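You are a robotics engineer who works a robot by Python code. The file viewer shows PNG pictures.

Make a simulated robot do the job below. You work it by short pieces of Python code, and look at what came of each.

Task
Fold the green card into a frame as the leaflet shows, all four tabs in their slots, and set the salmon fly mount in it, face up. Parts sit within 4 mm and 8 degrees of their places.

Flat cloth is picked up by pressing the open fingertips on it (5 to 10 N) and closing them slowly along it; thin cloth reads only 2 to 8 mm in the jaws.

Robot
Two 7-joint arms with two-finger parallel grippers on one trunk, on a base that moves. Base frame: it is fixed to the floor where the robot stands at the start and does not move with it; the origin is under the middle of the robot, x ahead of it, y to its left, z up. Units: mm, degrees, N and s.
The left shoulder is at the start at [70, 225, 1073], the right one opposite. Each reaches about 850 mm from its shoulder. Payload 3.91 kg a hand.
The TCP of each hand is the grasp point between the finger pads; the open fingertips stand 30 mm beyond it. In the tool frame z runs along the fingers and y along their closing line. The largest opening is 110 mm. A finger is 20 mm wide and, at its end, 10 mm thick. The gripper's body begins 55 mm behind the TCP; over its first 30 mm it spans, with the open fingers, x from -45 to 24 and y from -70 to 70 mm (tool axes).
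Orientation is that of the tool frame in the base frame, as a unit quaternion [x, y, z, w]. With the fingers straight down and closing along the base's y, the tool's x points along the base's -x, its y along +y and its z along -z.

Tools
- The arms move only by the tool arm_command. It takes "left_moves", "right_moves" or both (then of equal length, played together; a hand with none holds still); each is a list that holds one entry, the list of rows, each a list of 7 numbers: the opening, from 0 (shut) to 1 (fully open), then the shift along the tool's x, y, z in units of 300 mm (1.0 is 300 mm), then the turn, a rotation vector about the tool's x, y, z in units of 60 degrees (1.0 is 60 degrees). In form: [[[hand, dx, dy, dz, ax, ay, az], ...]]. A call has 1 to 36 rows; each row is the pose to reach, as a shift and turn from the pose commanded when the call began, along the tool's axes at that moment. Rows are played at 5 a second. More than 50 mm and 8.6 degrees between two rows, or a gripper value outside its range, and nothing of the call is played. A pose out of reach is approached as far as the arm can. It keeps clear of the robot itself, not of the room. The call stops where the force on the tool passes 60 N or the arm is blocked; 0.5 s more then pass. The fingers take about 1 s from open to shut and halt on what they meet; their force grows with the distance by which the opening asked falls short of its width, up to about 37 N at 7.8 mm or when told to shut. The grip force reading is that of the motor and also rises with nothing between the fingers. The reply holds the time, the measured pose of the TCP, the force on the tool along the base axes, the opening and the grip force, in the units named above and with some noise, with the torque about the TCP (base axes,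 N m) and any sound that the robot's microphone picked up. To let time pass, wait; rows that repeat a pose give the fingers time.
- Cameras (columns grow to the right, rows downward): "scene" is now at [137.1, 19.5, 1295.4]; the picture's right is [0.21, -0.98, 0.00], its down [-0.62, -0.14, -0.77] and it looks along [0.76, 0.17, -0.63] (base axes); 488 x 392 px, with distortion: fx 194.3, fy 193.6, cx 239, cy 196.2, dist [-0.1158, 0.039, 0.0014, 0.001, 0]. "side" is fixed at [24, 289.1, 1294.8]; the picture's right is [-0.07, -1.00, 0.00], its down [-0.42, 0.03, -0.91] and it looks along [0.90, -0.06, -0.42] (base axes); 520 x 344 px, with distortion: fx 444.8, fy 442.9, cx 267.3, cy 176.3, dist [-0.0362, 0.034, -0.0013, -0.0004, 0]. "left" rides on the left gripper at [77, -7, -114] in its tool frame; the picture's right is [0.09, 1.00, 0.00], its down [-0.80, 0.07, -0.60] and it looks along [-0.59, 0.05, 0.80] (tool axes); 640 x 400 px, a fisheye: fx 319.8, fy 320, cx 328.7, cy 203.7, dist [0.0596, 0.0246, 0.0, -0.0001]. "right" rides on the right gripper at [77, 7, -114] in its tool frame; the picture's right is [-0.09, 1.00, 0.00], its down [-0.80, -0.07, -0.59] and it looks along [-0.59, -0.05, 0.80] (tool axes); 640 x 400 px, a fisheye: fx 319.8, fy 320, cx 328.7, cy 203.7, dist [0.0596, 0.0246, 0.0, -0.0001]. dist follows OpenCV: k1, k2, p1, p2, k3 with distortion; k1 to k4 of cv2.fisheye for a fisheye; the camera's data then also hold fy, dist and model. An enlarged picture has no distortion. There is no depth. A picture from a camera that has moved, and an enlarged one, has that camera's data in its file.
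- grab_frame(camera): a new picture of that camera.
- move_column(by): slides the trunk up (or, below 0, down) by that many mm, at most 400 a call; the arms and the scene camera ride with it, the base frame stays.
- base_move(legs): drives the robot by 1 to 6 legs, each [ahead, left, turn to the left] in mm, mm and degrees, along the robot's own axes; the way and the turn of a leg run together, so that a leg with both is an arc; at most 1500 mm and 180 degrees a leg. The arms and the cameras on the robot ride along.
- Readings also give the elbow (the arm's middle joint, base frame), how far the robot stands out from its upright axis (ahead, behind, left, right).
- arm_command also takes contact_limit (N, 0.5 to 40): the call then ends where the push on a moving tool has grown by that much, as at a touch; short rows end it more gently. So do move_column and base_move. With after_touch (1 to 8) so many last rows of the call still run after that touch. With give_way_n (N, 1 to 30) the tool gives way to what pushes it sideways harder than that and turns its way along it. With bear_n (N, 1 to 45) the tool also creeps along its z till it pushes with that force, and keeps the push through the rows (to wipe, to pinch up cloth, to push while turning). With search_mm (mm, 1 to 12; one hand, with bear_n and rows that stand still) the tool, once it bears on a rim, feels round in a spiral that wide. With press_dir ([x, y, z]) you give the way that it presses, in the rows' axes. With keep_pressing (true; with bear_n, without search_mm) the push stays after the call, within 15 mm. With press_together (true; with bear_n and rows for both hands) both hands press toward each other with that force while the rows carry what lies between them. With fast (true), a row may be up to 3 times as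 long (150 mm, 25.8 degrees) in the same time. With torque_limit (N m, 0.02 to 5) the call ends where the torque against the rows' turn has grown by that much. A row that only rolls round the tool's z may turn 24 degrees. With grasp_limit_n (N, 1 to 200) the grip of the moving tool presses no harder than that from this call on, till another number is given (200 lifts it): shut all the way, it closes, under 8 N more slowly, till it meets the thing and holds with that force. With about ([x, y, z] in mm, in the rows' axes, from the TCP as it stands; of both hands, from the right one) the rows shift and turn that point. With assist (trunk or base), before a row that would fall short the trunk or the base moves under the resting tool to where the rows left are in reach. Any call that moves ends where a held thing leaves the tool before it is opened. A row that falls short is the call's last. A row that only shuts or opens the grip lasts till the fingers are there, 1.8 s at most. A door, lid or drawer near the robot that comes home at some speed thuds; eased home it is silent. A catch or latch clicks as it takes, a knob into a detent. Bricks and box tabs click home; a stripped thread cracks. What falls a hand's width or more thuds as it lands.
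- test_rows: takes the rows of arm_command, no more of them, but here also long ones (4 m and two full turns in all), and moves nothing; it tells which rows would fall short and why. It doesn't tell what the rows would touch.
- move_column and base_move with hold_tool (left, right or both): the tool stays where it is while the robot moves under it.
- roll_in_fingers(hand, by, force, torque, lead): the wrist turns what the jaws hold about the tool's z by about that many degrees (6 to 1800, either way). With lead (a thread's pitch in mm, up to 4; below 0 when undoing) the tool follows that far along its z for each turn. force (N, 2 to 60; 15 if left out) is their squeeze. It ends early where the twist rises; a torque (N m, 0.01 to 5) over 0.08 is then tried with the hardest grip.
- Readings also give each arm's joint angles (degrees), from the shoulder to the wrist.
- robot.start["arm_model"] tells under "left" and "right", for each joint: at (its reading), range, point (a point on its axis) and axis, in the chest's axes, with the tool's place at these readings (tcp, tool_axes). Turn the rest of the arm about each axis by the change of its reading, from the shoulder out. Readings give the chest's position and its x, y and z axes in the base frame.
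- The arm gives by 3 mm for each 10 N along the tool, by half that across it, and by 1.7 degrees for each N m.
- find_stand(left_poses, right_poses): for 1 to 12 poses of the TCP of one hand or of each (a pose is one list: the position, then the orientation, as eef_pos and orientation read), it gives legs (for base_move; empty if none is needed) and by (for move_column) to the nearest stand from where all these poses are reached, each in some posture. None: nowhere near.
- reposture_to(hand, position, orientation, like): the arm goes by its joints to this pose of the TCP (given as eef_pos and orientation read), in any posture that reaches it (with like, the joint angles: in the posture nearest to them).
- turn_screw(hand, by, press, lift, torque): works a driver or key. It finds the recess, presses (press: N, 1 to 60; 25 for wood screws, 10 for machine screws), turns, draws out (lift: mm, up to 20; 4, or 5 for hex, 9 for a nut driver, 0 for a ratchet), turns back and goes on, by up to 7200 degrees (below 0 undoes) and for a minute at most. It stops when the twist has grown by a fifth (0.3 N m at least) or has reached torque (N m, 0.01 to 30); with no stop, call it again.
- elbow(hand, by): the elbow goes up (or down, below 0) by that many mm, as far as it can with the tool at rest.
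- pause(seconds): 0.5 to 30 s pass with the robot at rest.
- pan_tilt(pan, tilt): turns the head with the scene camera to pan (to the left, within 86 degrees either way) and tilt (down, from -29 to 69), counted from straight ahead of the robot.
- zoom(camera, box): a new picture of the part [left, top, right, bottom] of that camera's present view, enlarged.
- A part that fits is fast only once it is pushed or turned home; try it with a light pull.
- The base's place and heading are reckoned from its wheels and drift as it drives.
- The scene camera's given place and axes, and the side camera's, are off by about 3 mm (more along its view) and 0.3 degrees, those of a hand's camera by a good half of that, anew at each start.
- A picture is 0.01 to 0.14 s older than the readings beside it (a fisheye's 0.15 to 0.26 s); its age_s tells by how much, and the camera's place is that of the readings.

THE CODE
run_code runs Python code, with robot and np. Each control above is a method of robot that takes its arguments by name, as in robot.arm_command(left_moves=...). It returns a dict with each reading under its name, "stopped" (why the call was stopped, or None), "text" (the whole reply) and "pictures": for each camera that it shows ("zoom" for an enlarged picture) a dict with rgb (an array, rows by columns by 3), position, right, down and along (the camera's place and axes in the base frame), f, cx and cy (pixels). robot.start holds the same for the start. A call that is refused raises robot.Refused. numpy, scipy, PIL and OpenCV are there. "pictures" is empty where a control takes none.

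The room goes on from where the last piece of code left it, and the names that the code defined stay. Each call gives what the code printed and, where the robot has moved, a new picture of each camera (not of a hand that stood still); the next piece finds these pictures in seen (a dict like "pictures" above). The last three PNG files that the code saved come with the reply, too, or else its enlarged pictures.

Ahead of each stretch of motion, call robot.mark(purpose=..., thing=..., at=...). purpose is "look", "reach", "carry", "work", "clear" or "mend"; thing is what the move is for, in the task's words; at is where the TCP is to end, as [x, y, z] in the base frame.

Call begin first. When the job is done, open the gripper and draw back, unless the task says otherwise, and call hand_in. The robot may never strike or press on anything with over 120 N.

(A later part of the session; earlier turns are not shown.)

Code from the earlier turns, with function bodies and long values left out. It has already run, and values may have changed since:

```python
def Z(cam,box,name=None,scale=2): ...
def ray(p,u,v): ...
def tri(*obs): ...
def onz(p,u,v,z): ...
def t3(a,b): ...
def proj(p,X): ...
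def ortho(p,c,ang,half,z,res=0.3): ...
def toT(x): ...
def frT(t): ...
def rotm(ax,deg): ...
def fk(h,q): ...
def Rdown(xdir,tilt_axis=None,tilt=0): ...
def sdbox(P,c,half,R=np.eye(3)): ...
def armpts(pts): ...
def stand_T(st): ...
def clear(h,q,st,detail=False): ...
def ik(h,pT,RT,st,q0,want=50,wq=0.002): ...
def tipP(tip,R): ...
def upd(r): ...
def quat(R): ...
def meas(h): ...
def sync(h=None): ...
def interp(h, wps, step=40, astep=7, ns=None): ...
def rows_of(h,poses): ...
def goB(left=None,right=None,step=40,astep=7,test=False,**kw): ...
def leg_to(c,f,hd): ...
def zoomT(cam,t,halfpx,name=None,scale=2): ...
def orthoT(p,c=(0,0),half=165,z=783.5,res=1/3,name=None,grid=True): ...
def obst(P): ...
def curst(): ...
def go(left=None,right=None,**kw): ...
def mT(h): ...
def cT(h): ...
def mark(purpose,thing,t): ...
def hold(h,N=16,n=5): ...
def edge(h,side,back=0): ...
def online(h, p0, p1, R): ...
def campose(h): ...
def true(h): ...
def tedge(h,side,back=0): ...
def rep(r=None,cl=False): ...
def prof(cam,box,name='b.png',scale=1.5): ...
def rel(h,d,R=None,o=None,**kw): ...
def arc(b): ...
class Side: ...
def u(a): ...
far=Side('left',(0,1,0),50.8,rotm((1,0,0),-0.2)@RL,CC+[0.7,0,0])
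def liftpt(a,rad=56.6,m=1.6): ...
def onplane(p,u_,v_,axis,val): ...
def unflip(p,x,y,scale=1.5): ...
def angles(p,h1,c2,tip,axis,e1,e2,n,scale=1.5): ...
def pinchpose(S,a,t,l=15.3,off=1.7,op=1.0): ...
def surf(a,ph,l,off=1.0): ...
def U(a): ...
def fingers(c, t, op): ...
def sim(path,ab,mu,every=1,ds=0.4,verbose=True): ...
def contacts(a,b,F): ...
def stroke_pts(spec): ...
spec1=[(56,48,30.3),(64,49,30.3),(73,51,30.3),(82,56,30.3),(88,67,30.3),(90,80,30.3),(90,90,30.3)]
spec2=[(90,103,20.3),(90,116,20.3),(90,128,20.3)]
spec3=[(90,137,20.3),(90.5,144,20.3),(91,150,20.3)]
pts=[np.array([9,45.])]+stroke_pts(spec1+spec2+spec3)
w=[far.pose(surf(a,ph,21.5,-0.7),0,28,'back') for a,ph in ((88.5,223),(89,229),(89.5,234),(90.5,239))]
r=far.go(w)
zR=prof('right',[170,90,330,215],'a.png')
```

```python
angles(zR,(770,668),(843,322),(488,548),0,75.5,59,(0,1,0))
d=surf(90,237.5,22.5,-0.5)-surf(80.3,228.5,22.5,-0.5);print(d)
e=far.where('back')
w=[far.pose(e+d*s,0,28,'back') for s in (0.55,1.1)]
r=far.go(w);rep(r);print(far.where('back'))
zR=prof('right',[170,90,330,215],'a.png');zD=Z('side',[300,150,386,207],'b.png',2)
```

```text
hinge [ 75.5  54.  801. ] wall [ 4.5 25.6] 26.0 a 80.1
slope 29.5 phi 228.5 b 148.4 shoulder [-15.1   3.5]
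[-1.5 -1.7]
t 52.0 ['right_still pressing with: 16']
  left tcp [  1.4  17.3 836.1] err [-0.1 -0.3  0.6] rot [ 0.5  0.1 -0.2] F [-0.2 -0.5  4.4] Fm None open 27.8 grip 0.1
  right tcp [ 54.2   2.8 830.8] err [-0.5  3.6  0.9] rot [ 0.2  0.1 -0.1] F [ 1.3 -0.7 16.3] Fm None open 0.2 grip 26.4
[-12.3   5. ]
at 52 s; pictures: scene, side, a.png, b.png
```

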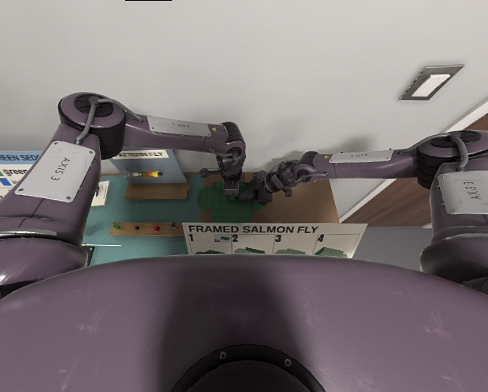

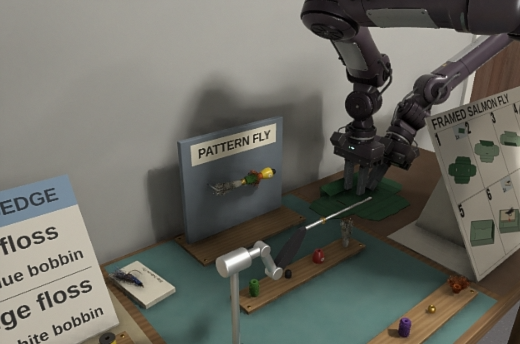

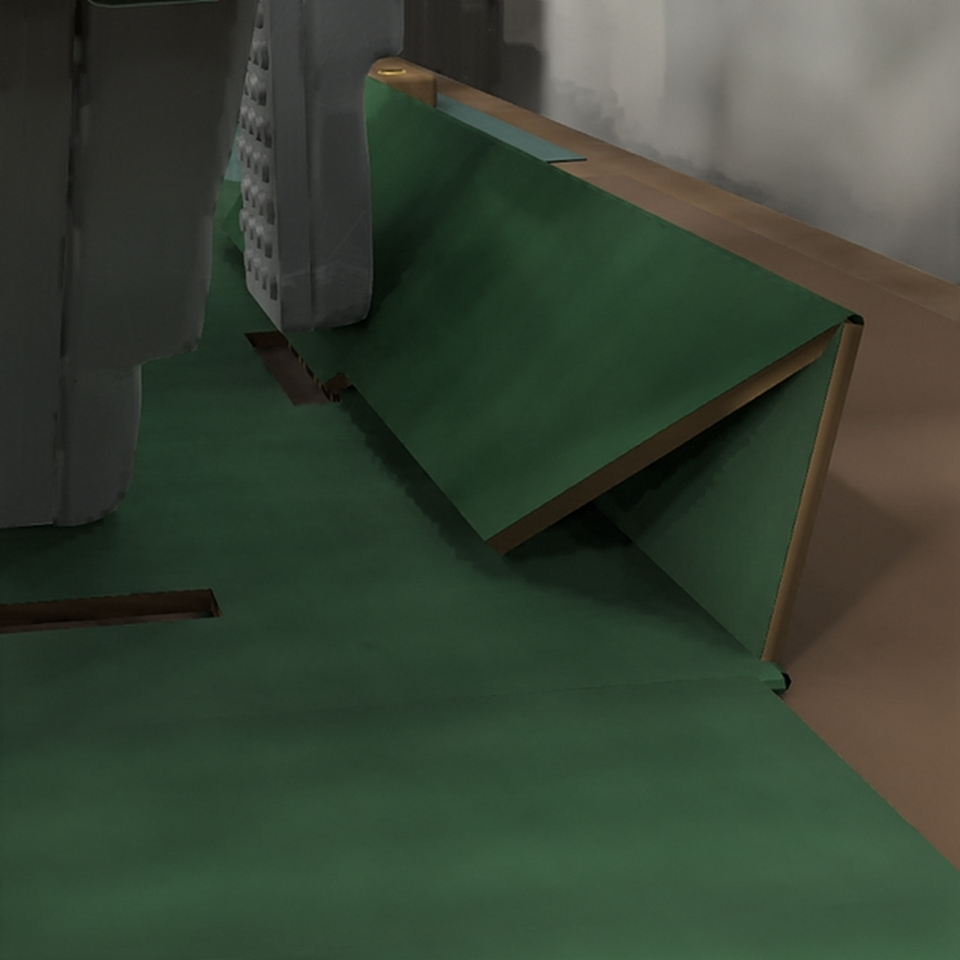

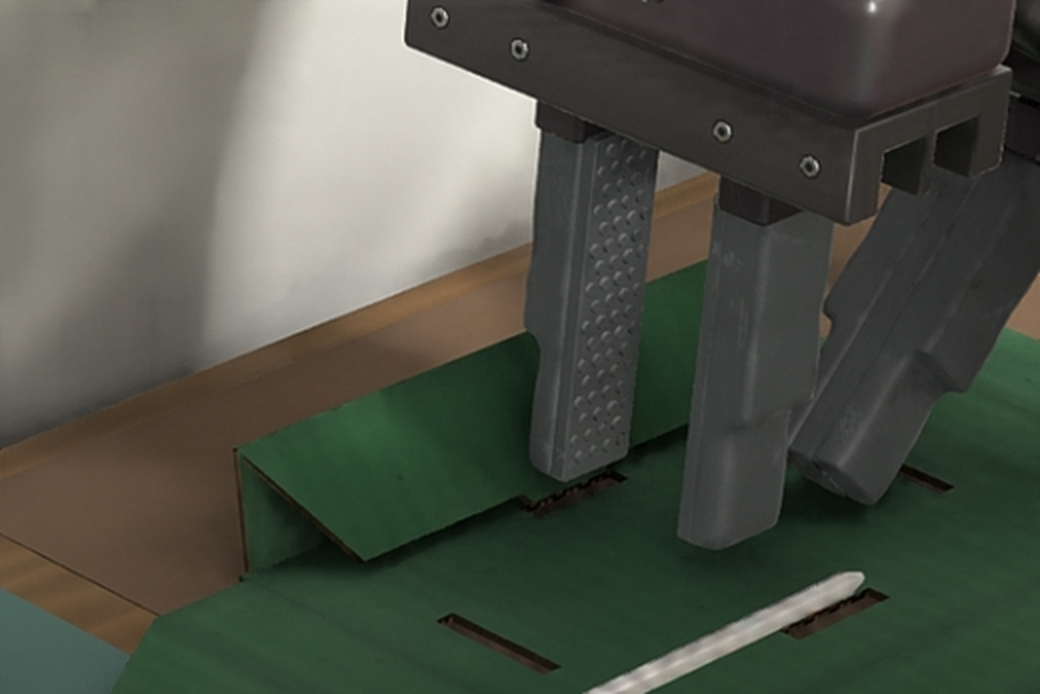

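```python
w=[far.pose(p,0,28) for p in ((-26,12),(-26,22),(-22,33),(-14,43),(-3,47),(9,47))]
mark('mend','green card, far long side',w[-1][0])
r=far.go(w);rep(r);print(far.where('inner'))
zR=prof('right',[110,90,330,245],'a.png');zD=Z('side',[285,130,395,210],'b.png',2)
```

```text
t 53.6 ['right_still pressing with: 16']
  left tcp [  1.6  47.3 878.7] err [ 0.1 -1.6  1.2] rot [ 0.4  0.1 -0.2] F [0.1 0.2 0.3] Fm None open 27.8 grip 0.0
  right tcp [ 54.3   2.8 830.8] err [-0.5  3.6  0.9] rot [ 0.2  0.2 -0.1] F [ 2.  -0.2 17.8] Fm None open 0.2 grip 26.0
[-19.   47.1]
at 54 s; pictures: scene, left, side, a.png, b.png
```

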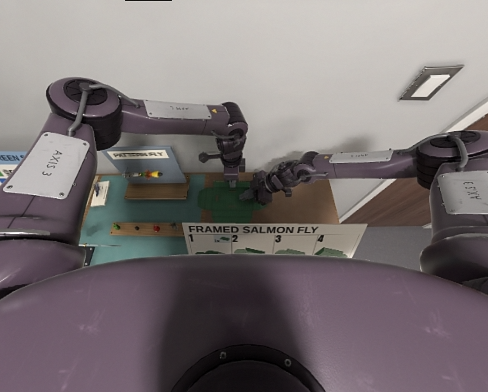

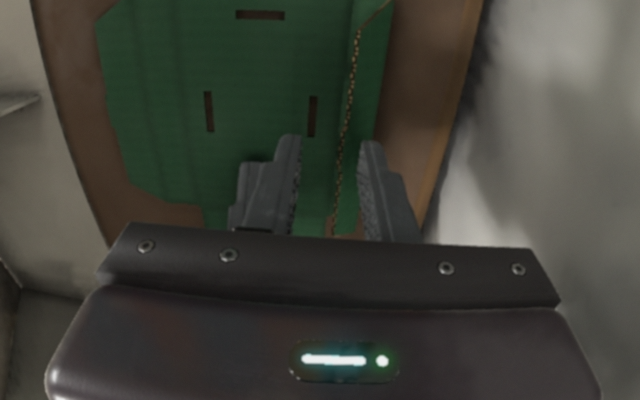

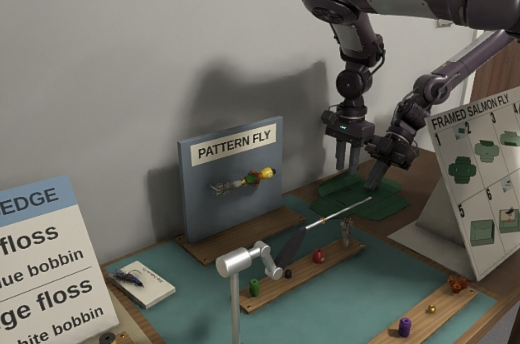

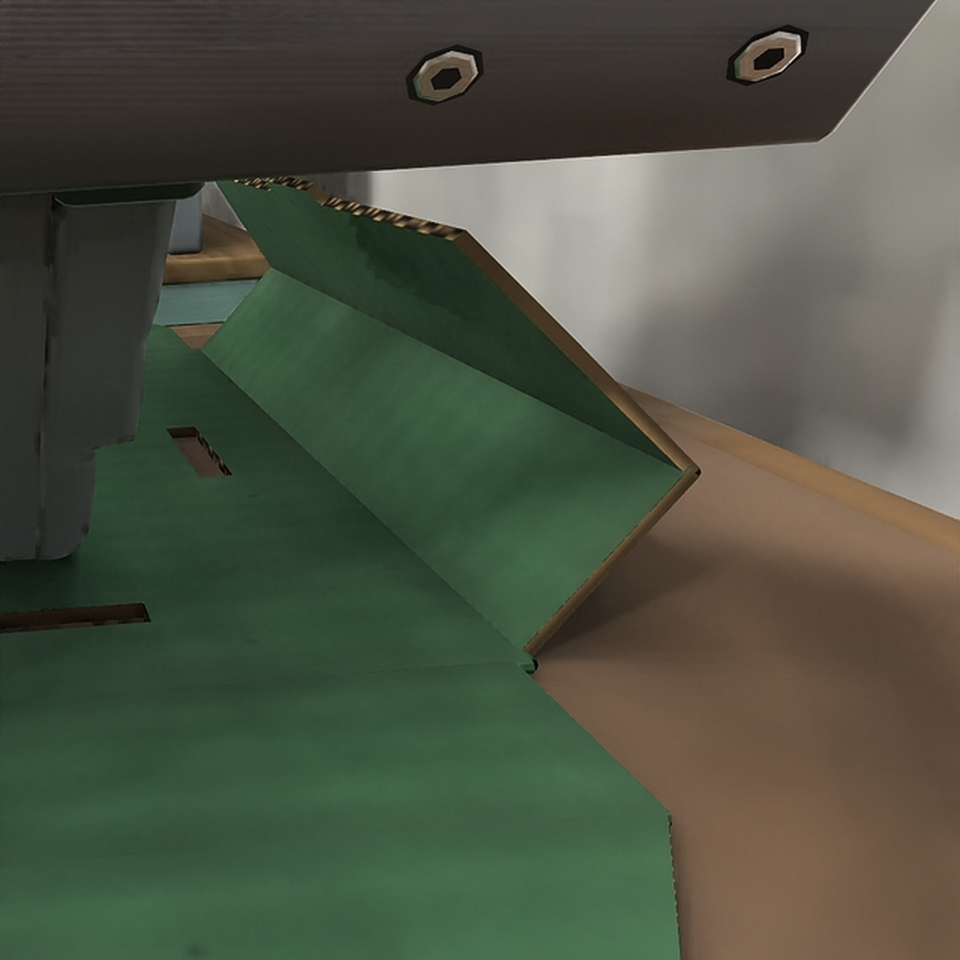

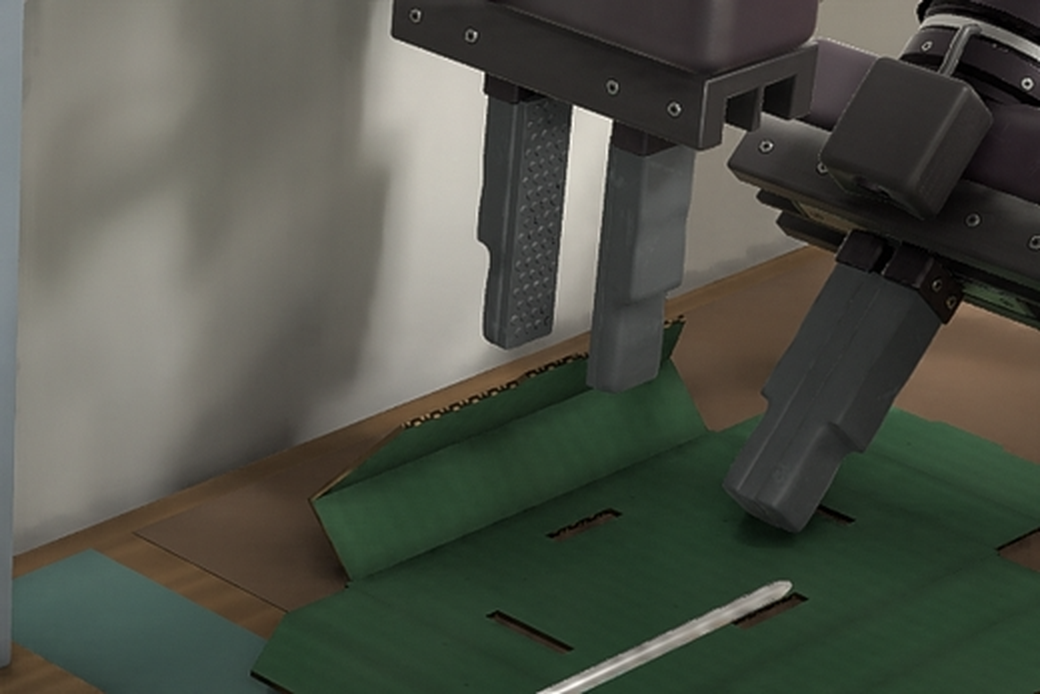

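```python
angles(zR,(528,652),(696,471),(462,234),0,75.5,59,(0,1,0))
w=[far.pose((-18,50),3,24,'innerback'),far.pose((-6,50),8,24,'innerback'),far.pose((3,48),12,24,'innerback'),far.pose(surf(48,126,29.5,2.5),12,24,'innerback')]
for a,ph,t in ((55,134,11),(63,143,9),(71,153,6),(78,163,3),(84,172,1),(87,180,0)): w.append(far.pose(surf(a,ph,29.5,0.3),t,24,'innerback'))
for a,ph,o in ((88,193,24),(88,206,21),(88,217,18)): w.append(far.pose(surf(a,ph,19.5,0),0,o,'inner'))
print(max((p+R@[0,70,-55])[1] for p,R,o in w))
mark('work','green card, far long side',w[-1][0])
r=far.go(w);rep(r);print(far.where('inner'))
zR=prof('right',[170,90,330,215],'a.png');zD=Z('side',[300,150,386,207],'b.png',2);zL=Z('left',[260,0,460,220],'c.png',1.5)
```

```text
hinge [ 75.5  54.5 801.5] wall [17.4 18.8] 25.6 a 47.2
slope 29.9 phi 126.6 b 79.4 shoulder [-0.4 42.8]
129.47363535952283
t 56.5 ['right_still pressing with: 16']
  left tcp [  1.5  54.8 851.8] err [-0.   6.5  7.4] rot [ 1.5 -0.2  0.1] F [-1.   9.8 14.1] Fm None open 19.5 grip 4.4
  right tcp [ 54.3   2.8 830.7] err [-0.5  3.6  0.8] rot [ 0.2  0.2 -0.1] F [ 1.7 -1.9 18.4] Fm None open 0.2 grip 25.5
[-14.7  13.9]
at 57 s; pictures: scene, left, side, a.png, b.png, c.png
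```

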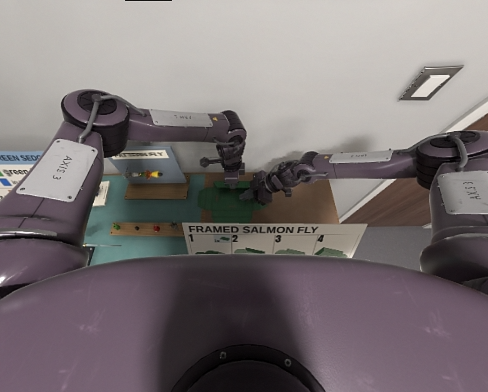

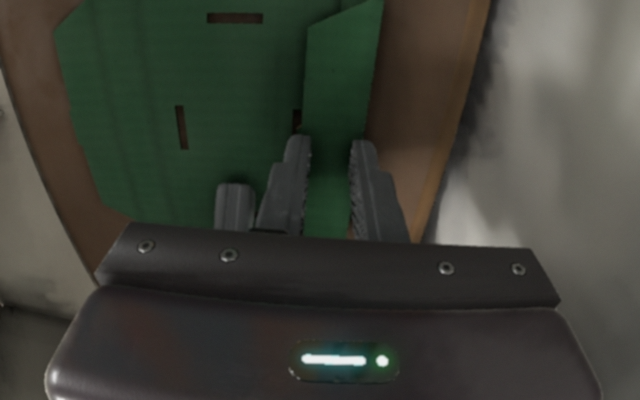

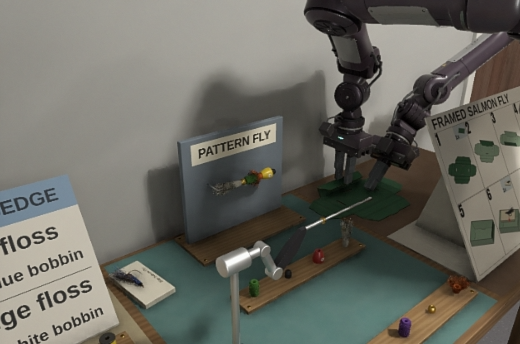

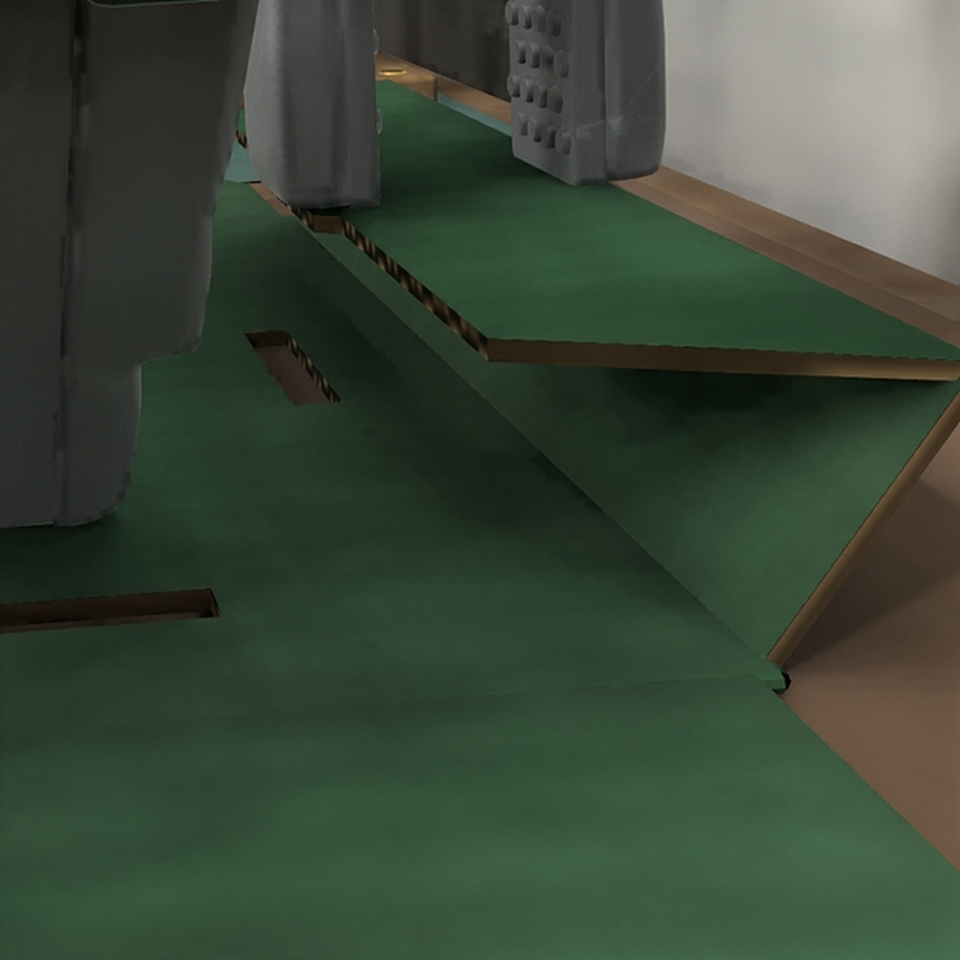

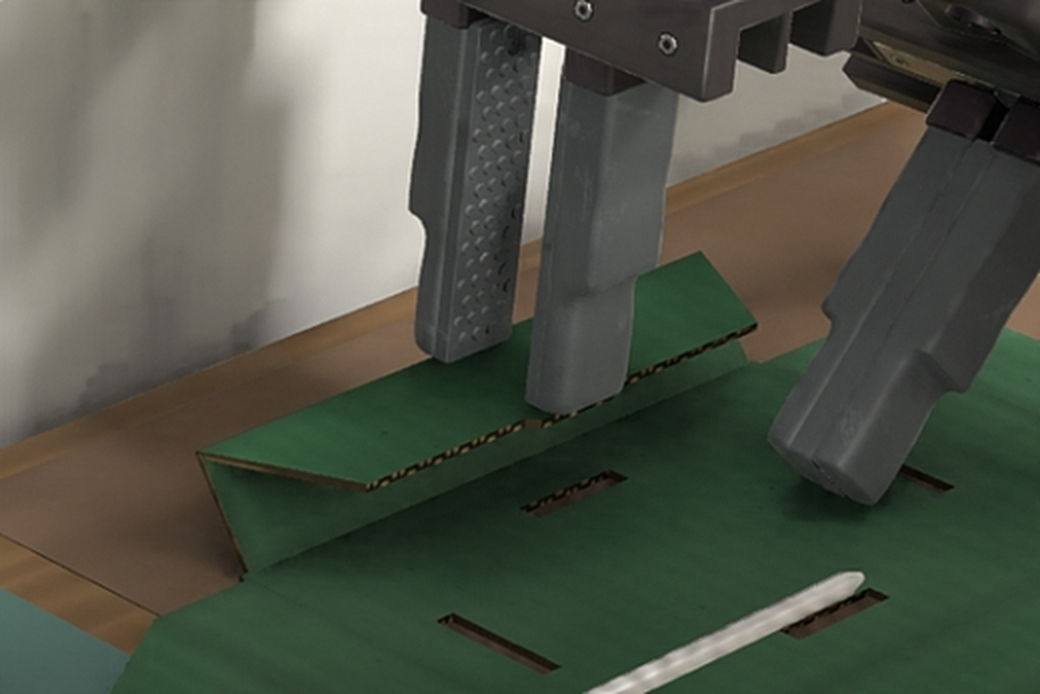

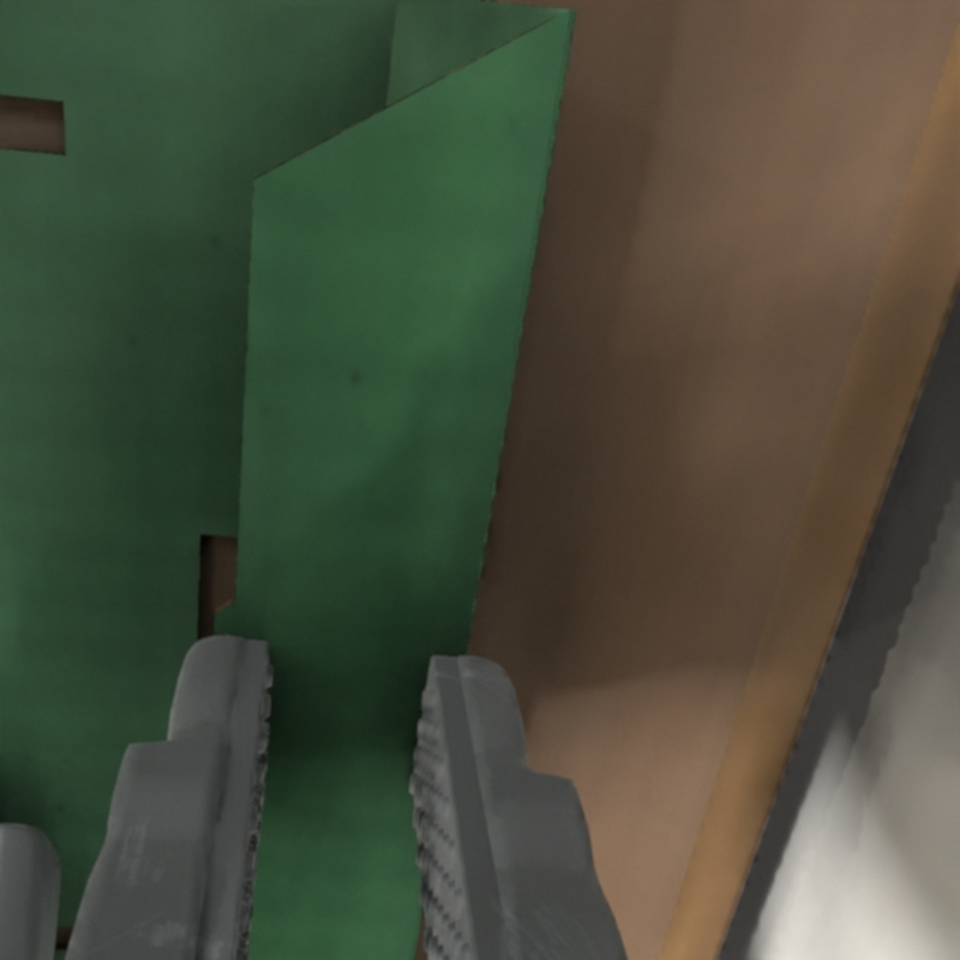

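```python
w=[far.pose((-9,22),0,19.5,'inner'),far.pose((-8,26),0,24,'inner'),far.pose((-7.5,27),0,29,'inner'),far.pose((-7,27),0,34,'inner')]
mark('mend','green card, far long side',w[-1][0])
r=far.go(w);rep(r);print(far.where('inner',mT))
zR=prof('right',[110,90,330,245],'a.png');zL=Z('left',[260,0,460,220],'c.png',1.5)
```

```text
t 57.9 ['right_still pressing with: 16']
  left tcp [  0.1  63.6 857.5] err [-1.4 -0.3  0.2] rot [-0.1 -0.1  0. ] F [ 0.4 -0.5  2.3] Fm None open 33.5 grip 0.5
  right tcp [ 54.2   2.6 830.8] err [-0.6  3.4  0.9] rot [ 0.4  0.1 -0.1] F [ 0.9  0.4 16.2] Fm None open 0.2 grip 26.5
[-7.2 28.5]
at 58 s; pictures: scene, left, side, a.png, c.png
```

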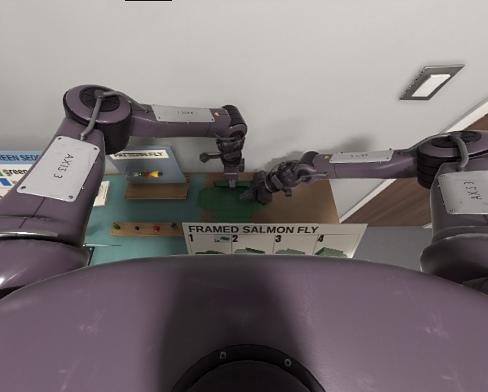

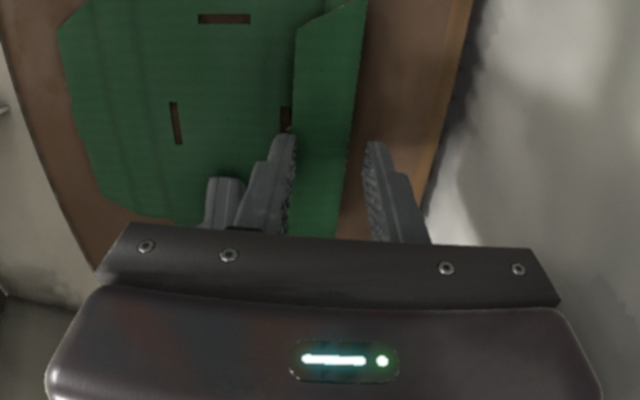

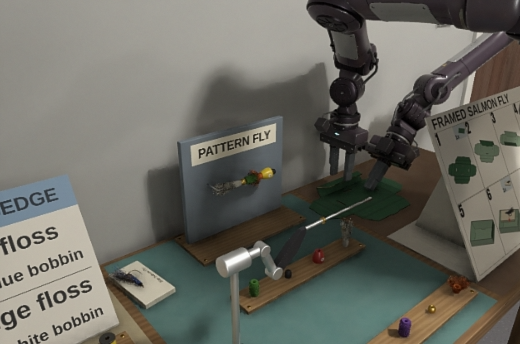

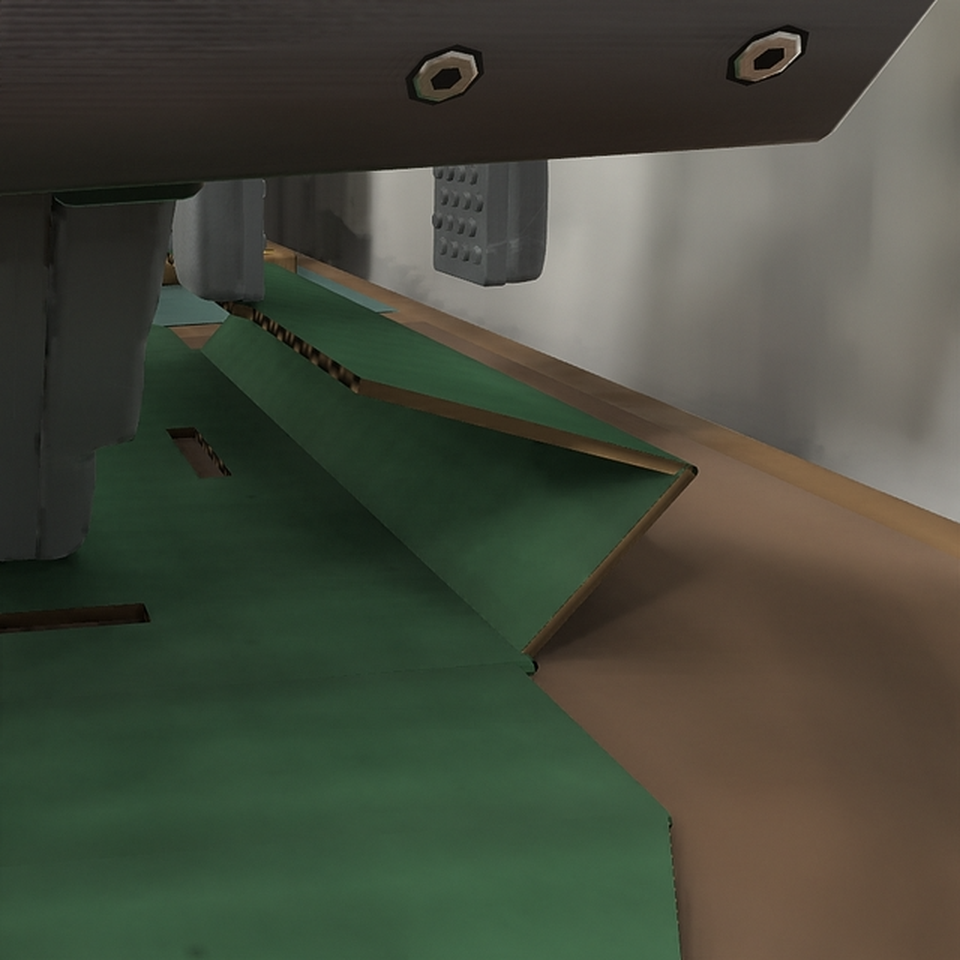

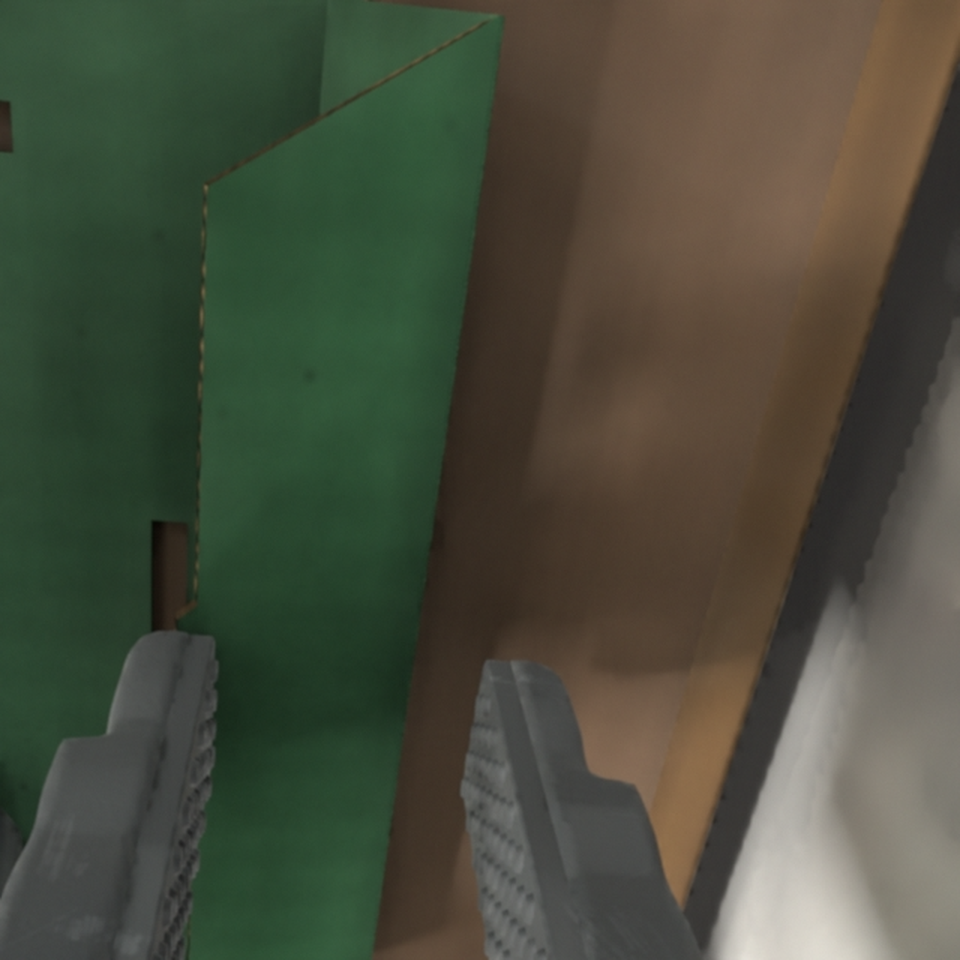

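```python
w=[far.pose(surf(a,ph,25.5,0.2),0,o,'inner') for a,ph,o in ((49,173,34),(52,183,34),(58,191,34),(64,199,34),(70,207,34))]
mark('work','green card, far long side',w[-1][0])
r=far.go(w);rep(r);print(far.where('inner'),far.where('inner',mT))
zR=prof('right',[110,90,330,245],'a.png');zL=Z('left',[260,0,460,220],'c.png',1.5)
```

```text
t 59.2 ['right_still pressing with: 16']
  left tcp [ -0.1  57.  843.8] err [-1.6  0.1  0.7] rot [-0.  -0.1 -0. ] F [ 0.4 -0.2  1.9] Fm None open 33.5 grip 0.2
  right tcp [ 54.2   2.7 830.8] err [-0.6  3.4  0.9] rot [ 0.3  0.1 -0.1] F [ 1.6  0.5 16.2] Fm None open 0.2 grip 25.8
[-14.   12.8] [-14.2  15.4]
at 59 s; pictures: scene, left, side, a.png, c.png
```

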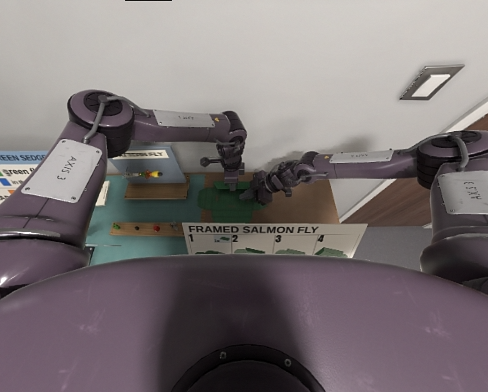

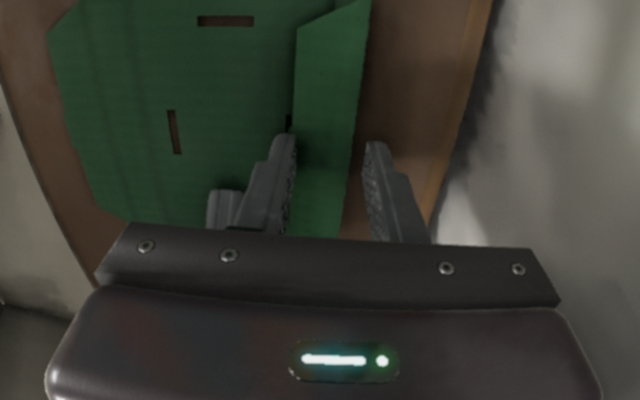

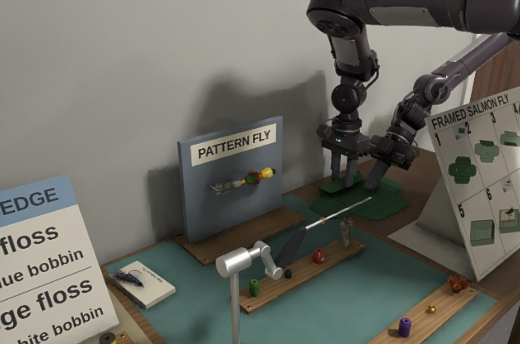

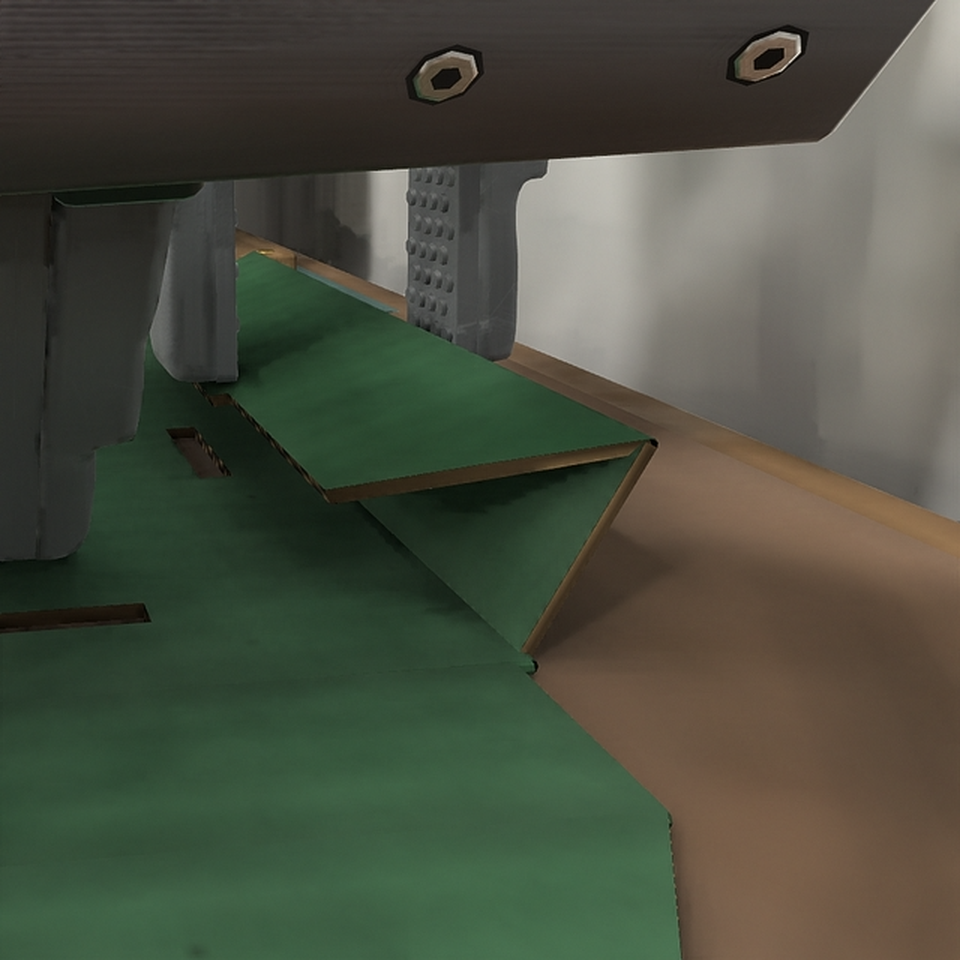

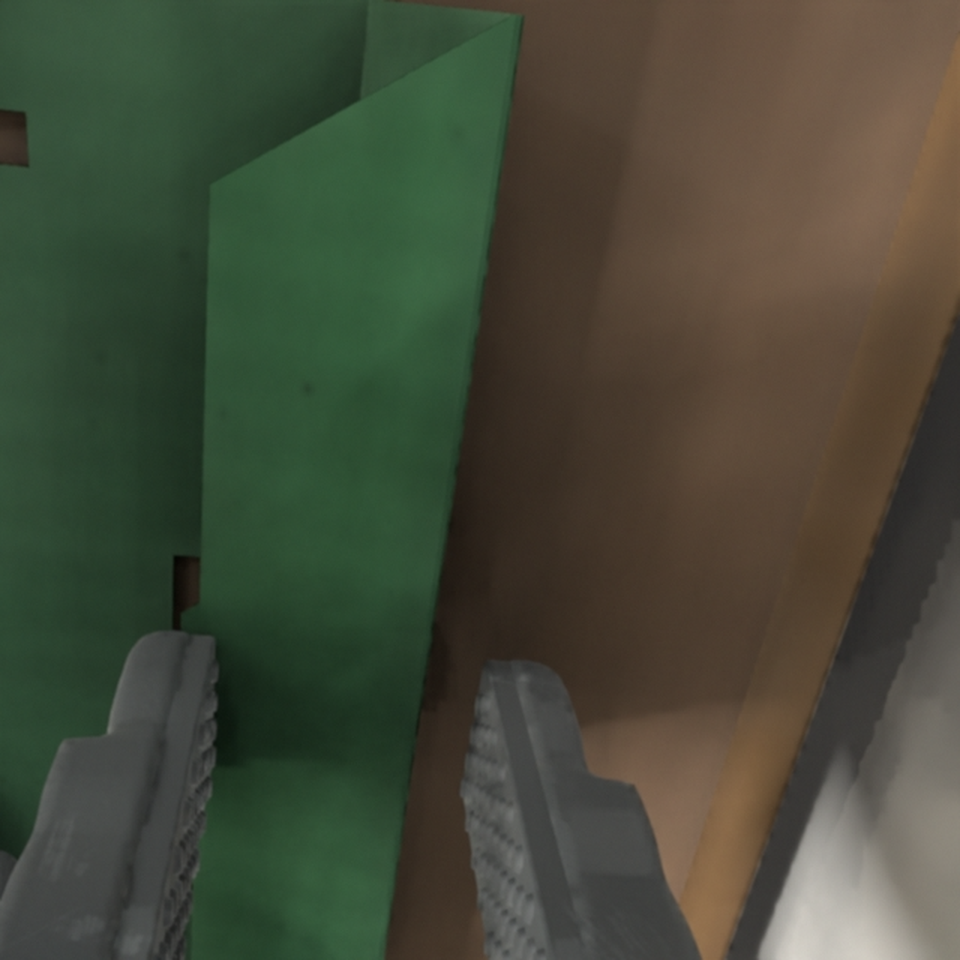

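```python
angles(zR,(528,652),(651,443),(330,495),0,75.5,59,(0,1,0))
w=[far.pose(p,0,o,'mid') for p,o in (((3,12.8),28),((2.8,12.8),22),((2,12.6),19),((0.3,12.2),19),((-1.8,11.3),16),((-3.5,10.2),16))]
mark('work','green card, far tab',w[-1][0])
r=far.go(w);rep(r);print(far.where('inner'),far.where('inner',mT))
zR=prof('right',[170,90,330,215],'a.png');zL=Z('left',[260,0,460,220],'c.png',1.5)
```

```text
hinge [ 75.5  54.3 801.7] wall [12.3 22.2] 25.4 a 60.9
slope 29.6 phi 198.2 b 137.3 shoulder [-15.7  12.9]
t 61.4 ['right_still pressing with: 16']
  left tcp [ -0.1  50.7 841.6] err [-1.6  0.3  1. ] rot [-0.1  0.1 -0. ] F [-0.3  0.3  4.1] Fm None open 16.4 grip 1.2
  right tcp [ 54.2   2.6 830.8] err [-0.5  3.4  0.9] rot [ 0.3  0.1 -0.1] F [ 0.3  0.5 16.2] Fm None open 0.2 grip 26.1
[-11.5  10.2] [-10.3  11.9]
at 61 s; pictures: scene, left, side, a.png, c.png
```

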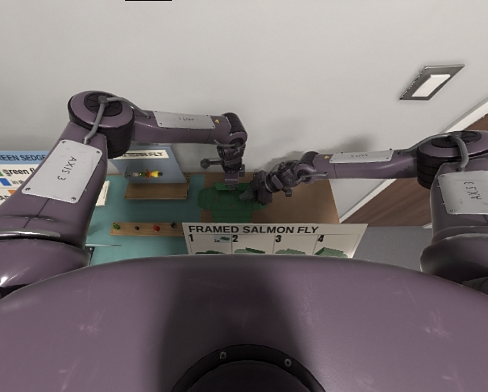

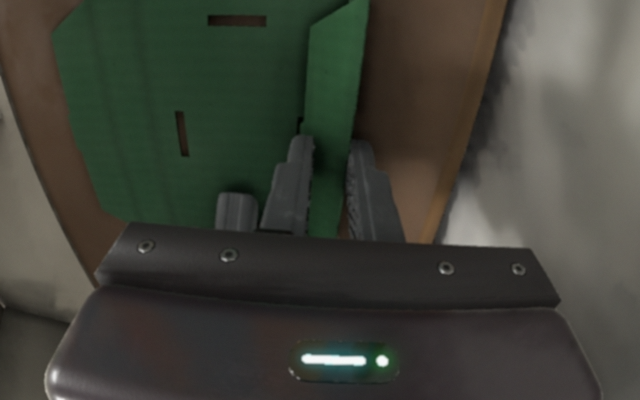

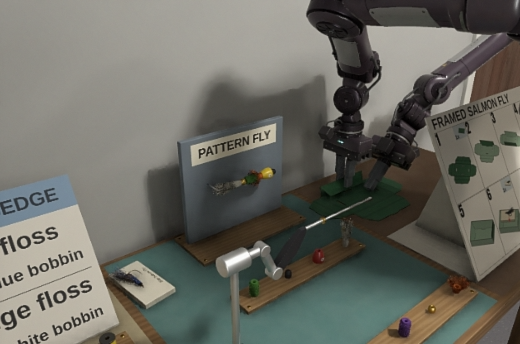

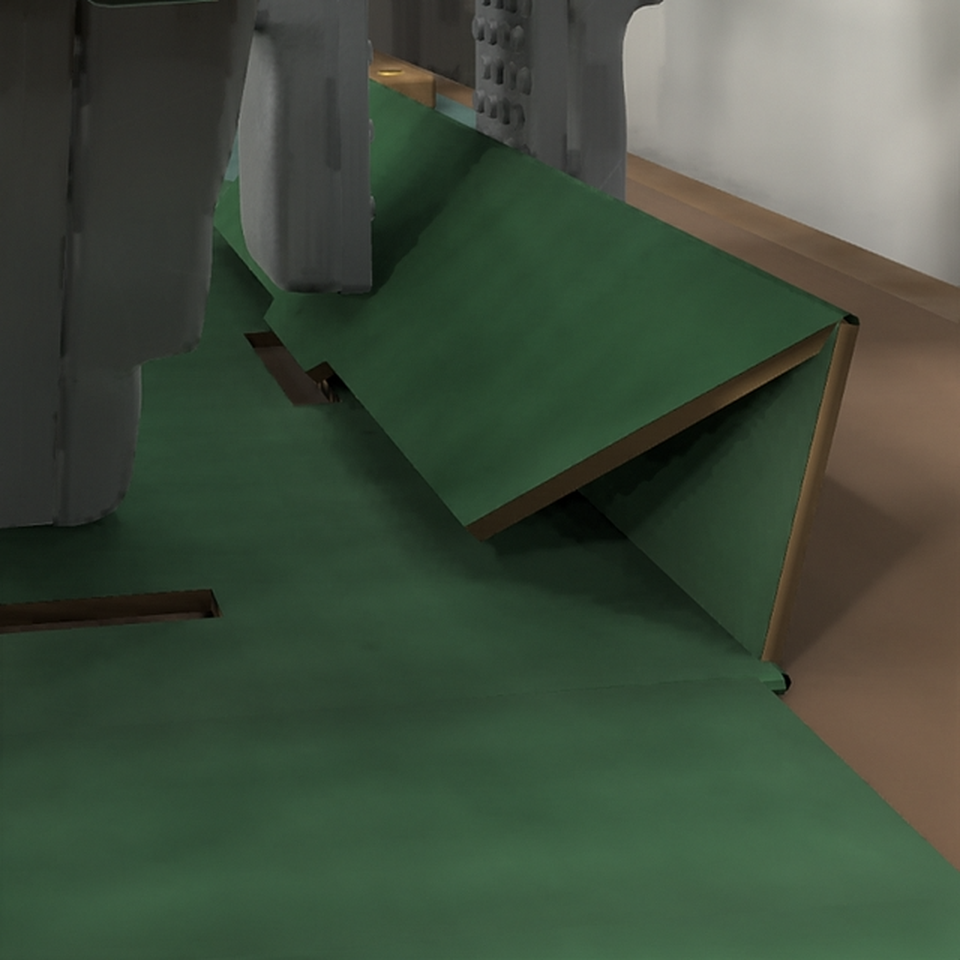

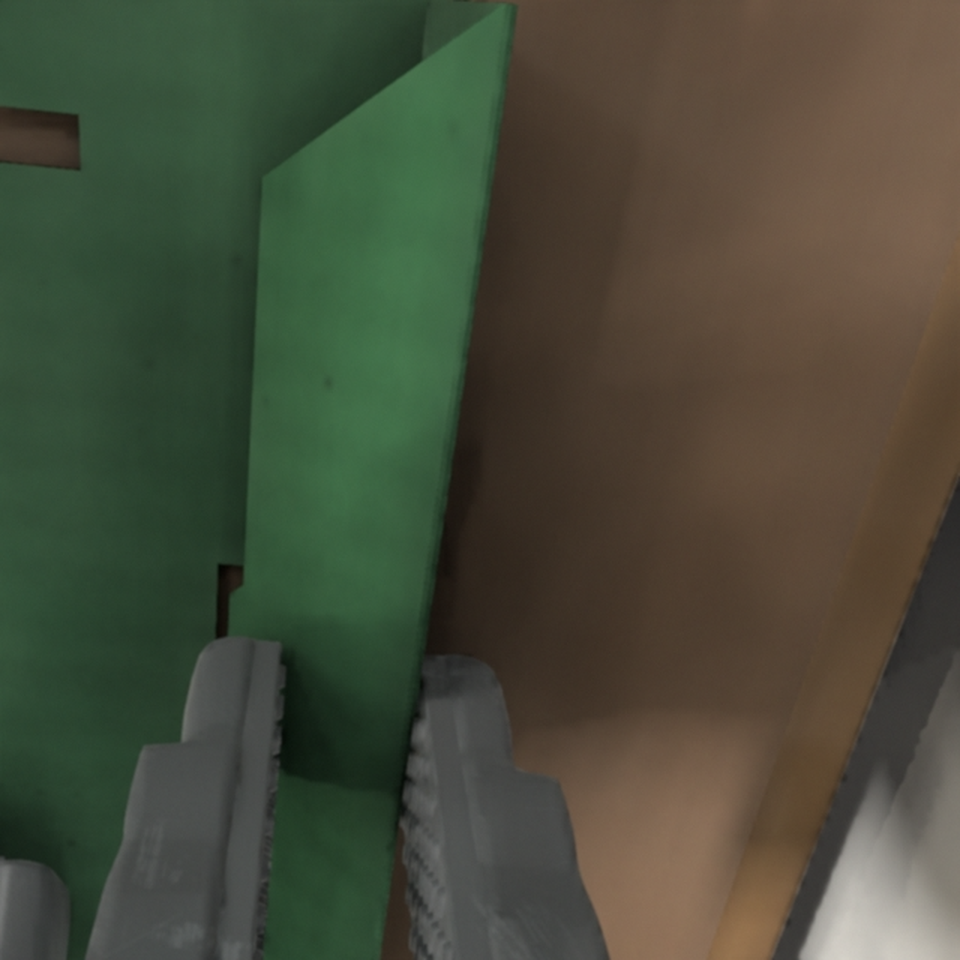

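```python
w=[far.pose(p,0,o,'mid') for p,o in (((-4,10),12),((-5,9.5),12),((-6.5,8.8),12))]
mark('work','green card, far tab',w[-1][0])
r=far.go(w);rep(r);print(far.where('inner'),far.where('inner',mT))
zR=prof('right',[170,90,330,215],'a.png');zD=Z('side',[300,150,386,207],'b.png',2)
```

```text
t 62.7 ['right_still pressing with: 16', 'heard: click']
  left tcp [  1.4  49.5 839.7] err [-0.1  2.1  0.5] rot [ 0.3  0.2 -0. ] F [0.8 4.5 4.9] Fm None open 12.7 grip 5.7
  right tcp [ 54.1   2.6 830.8] err [-0.6  3.4  0.9] rot [ 0.3  0.2 -0.1] F [ 0.8 -0.3 17.3] Fm None open 0.2 grip 25.5
[-12.5   8.8] [-11.3  10.8]
at 63 s; pictures: scene, left, side, a.png, b.png
```

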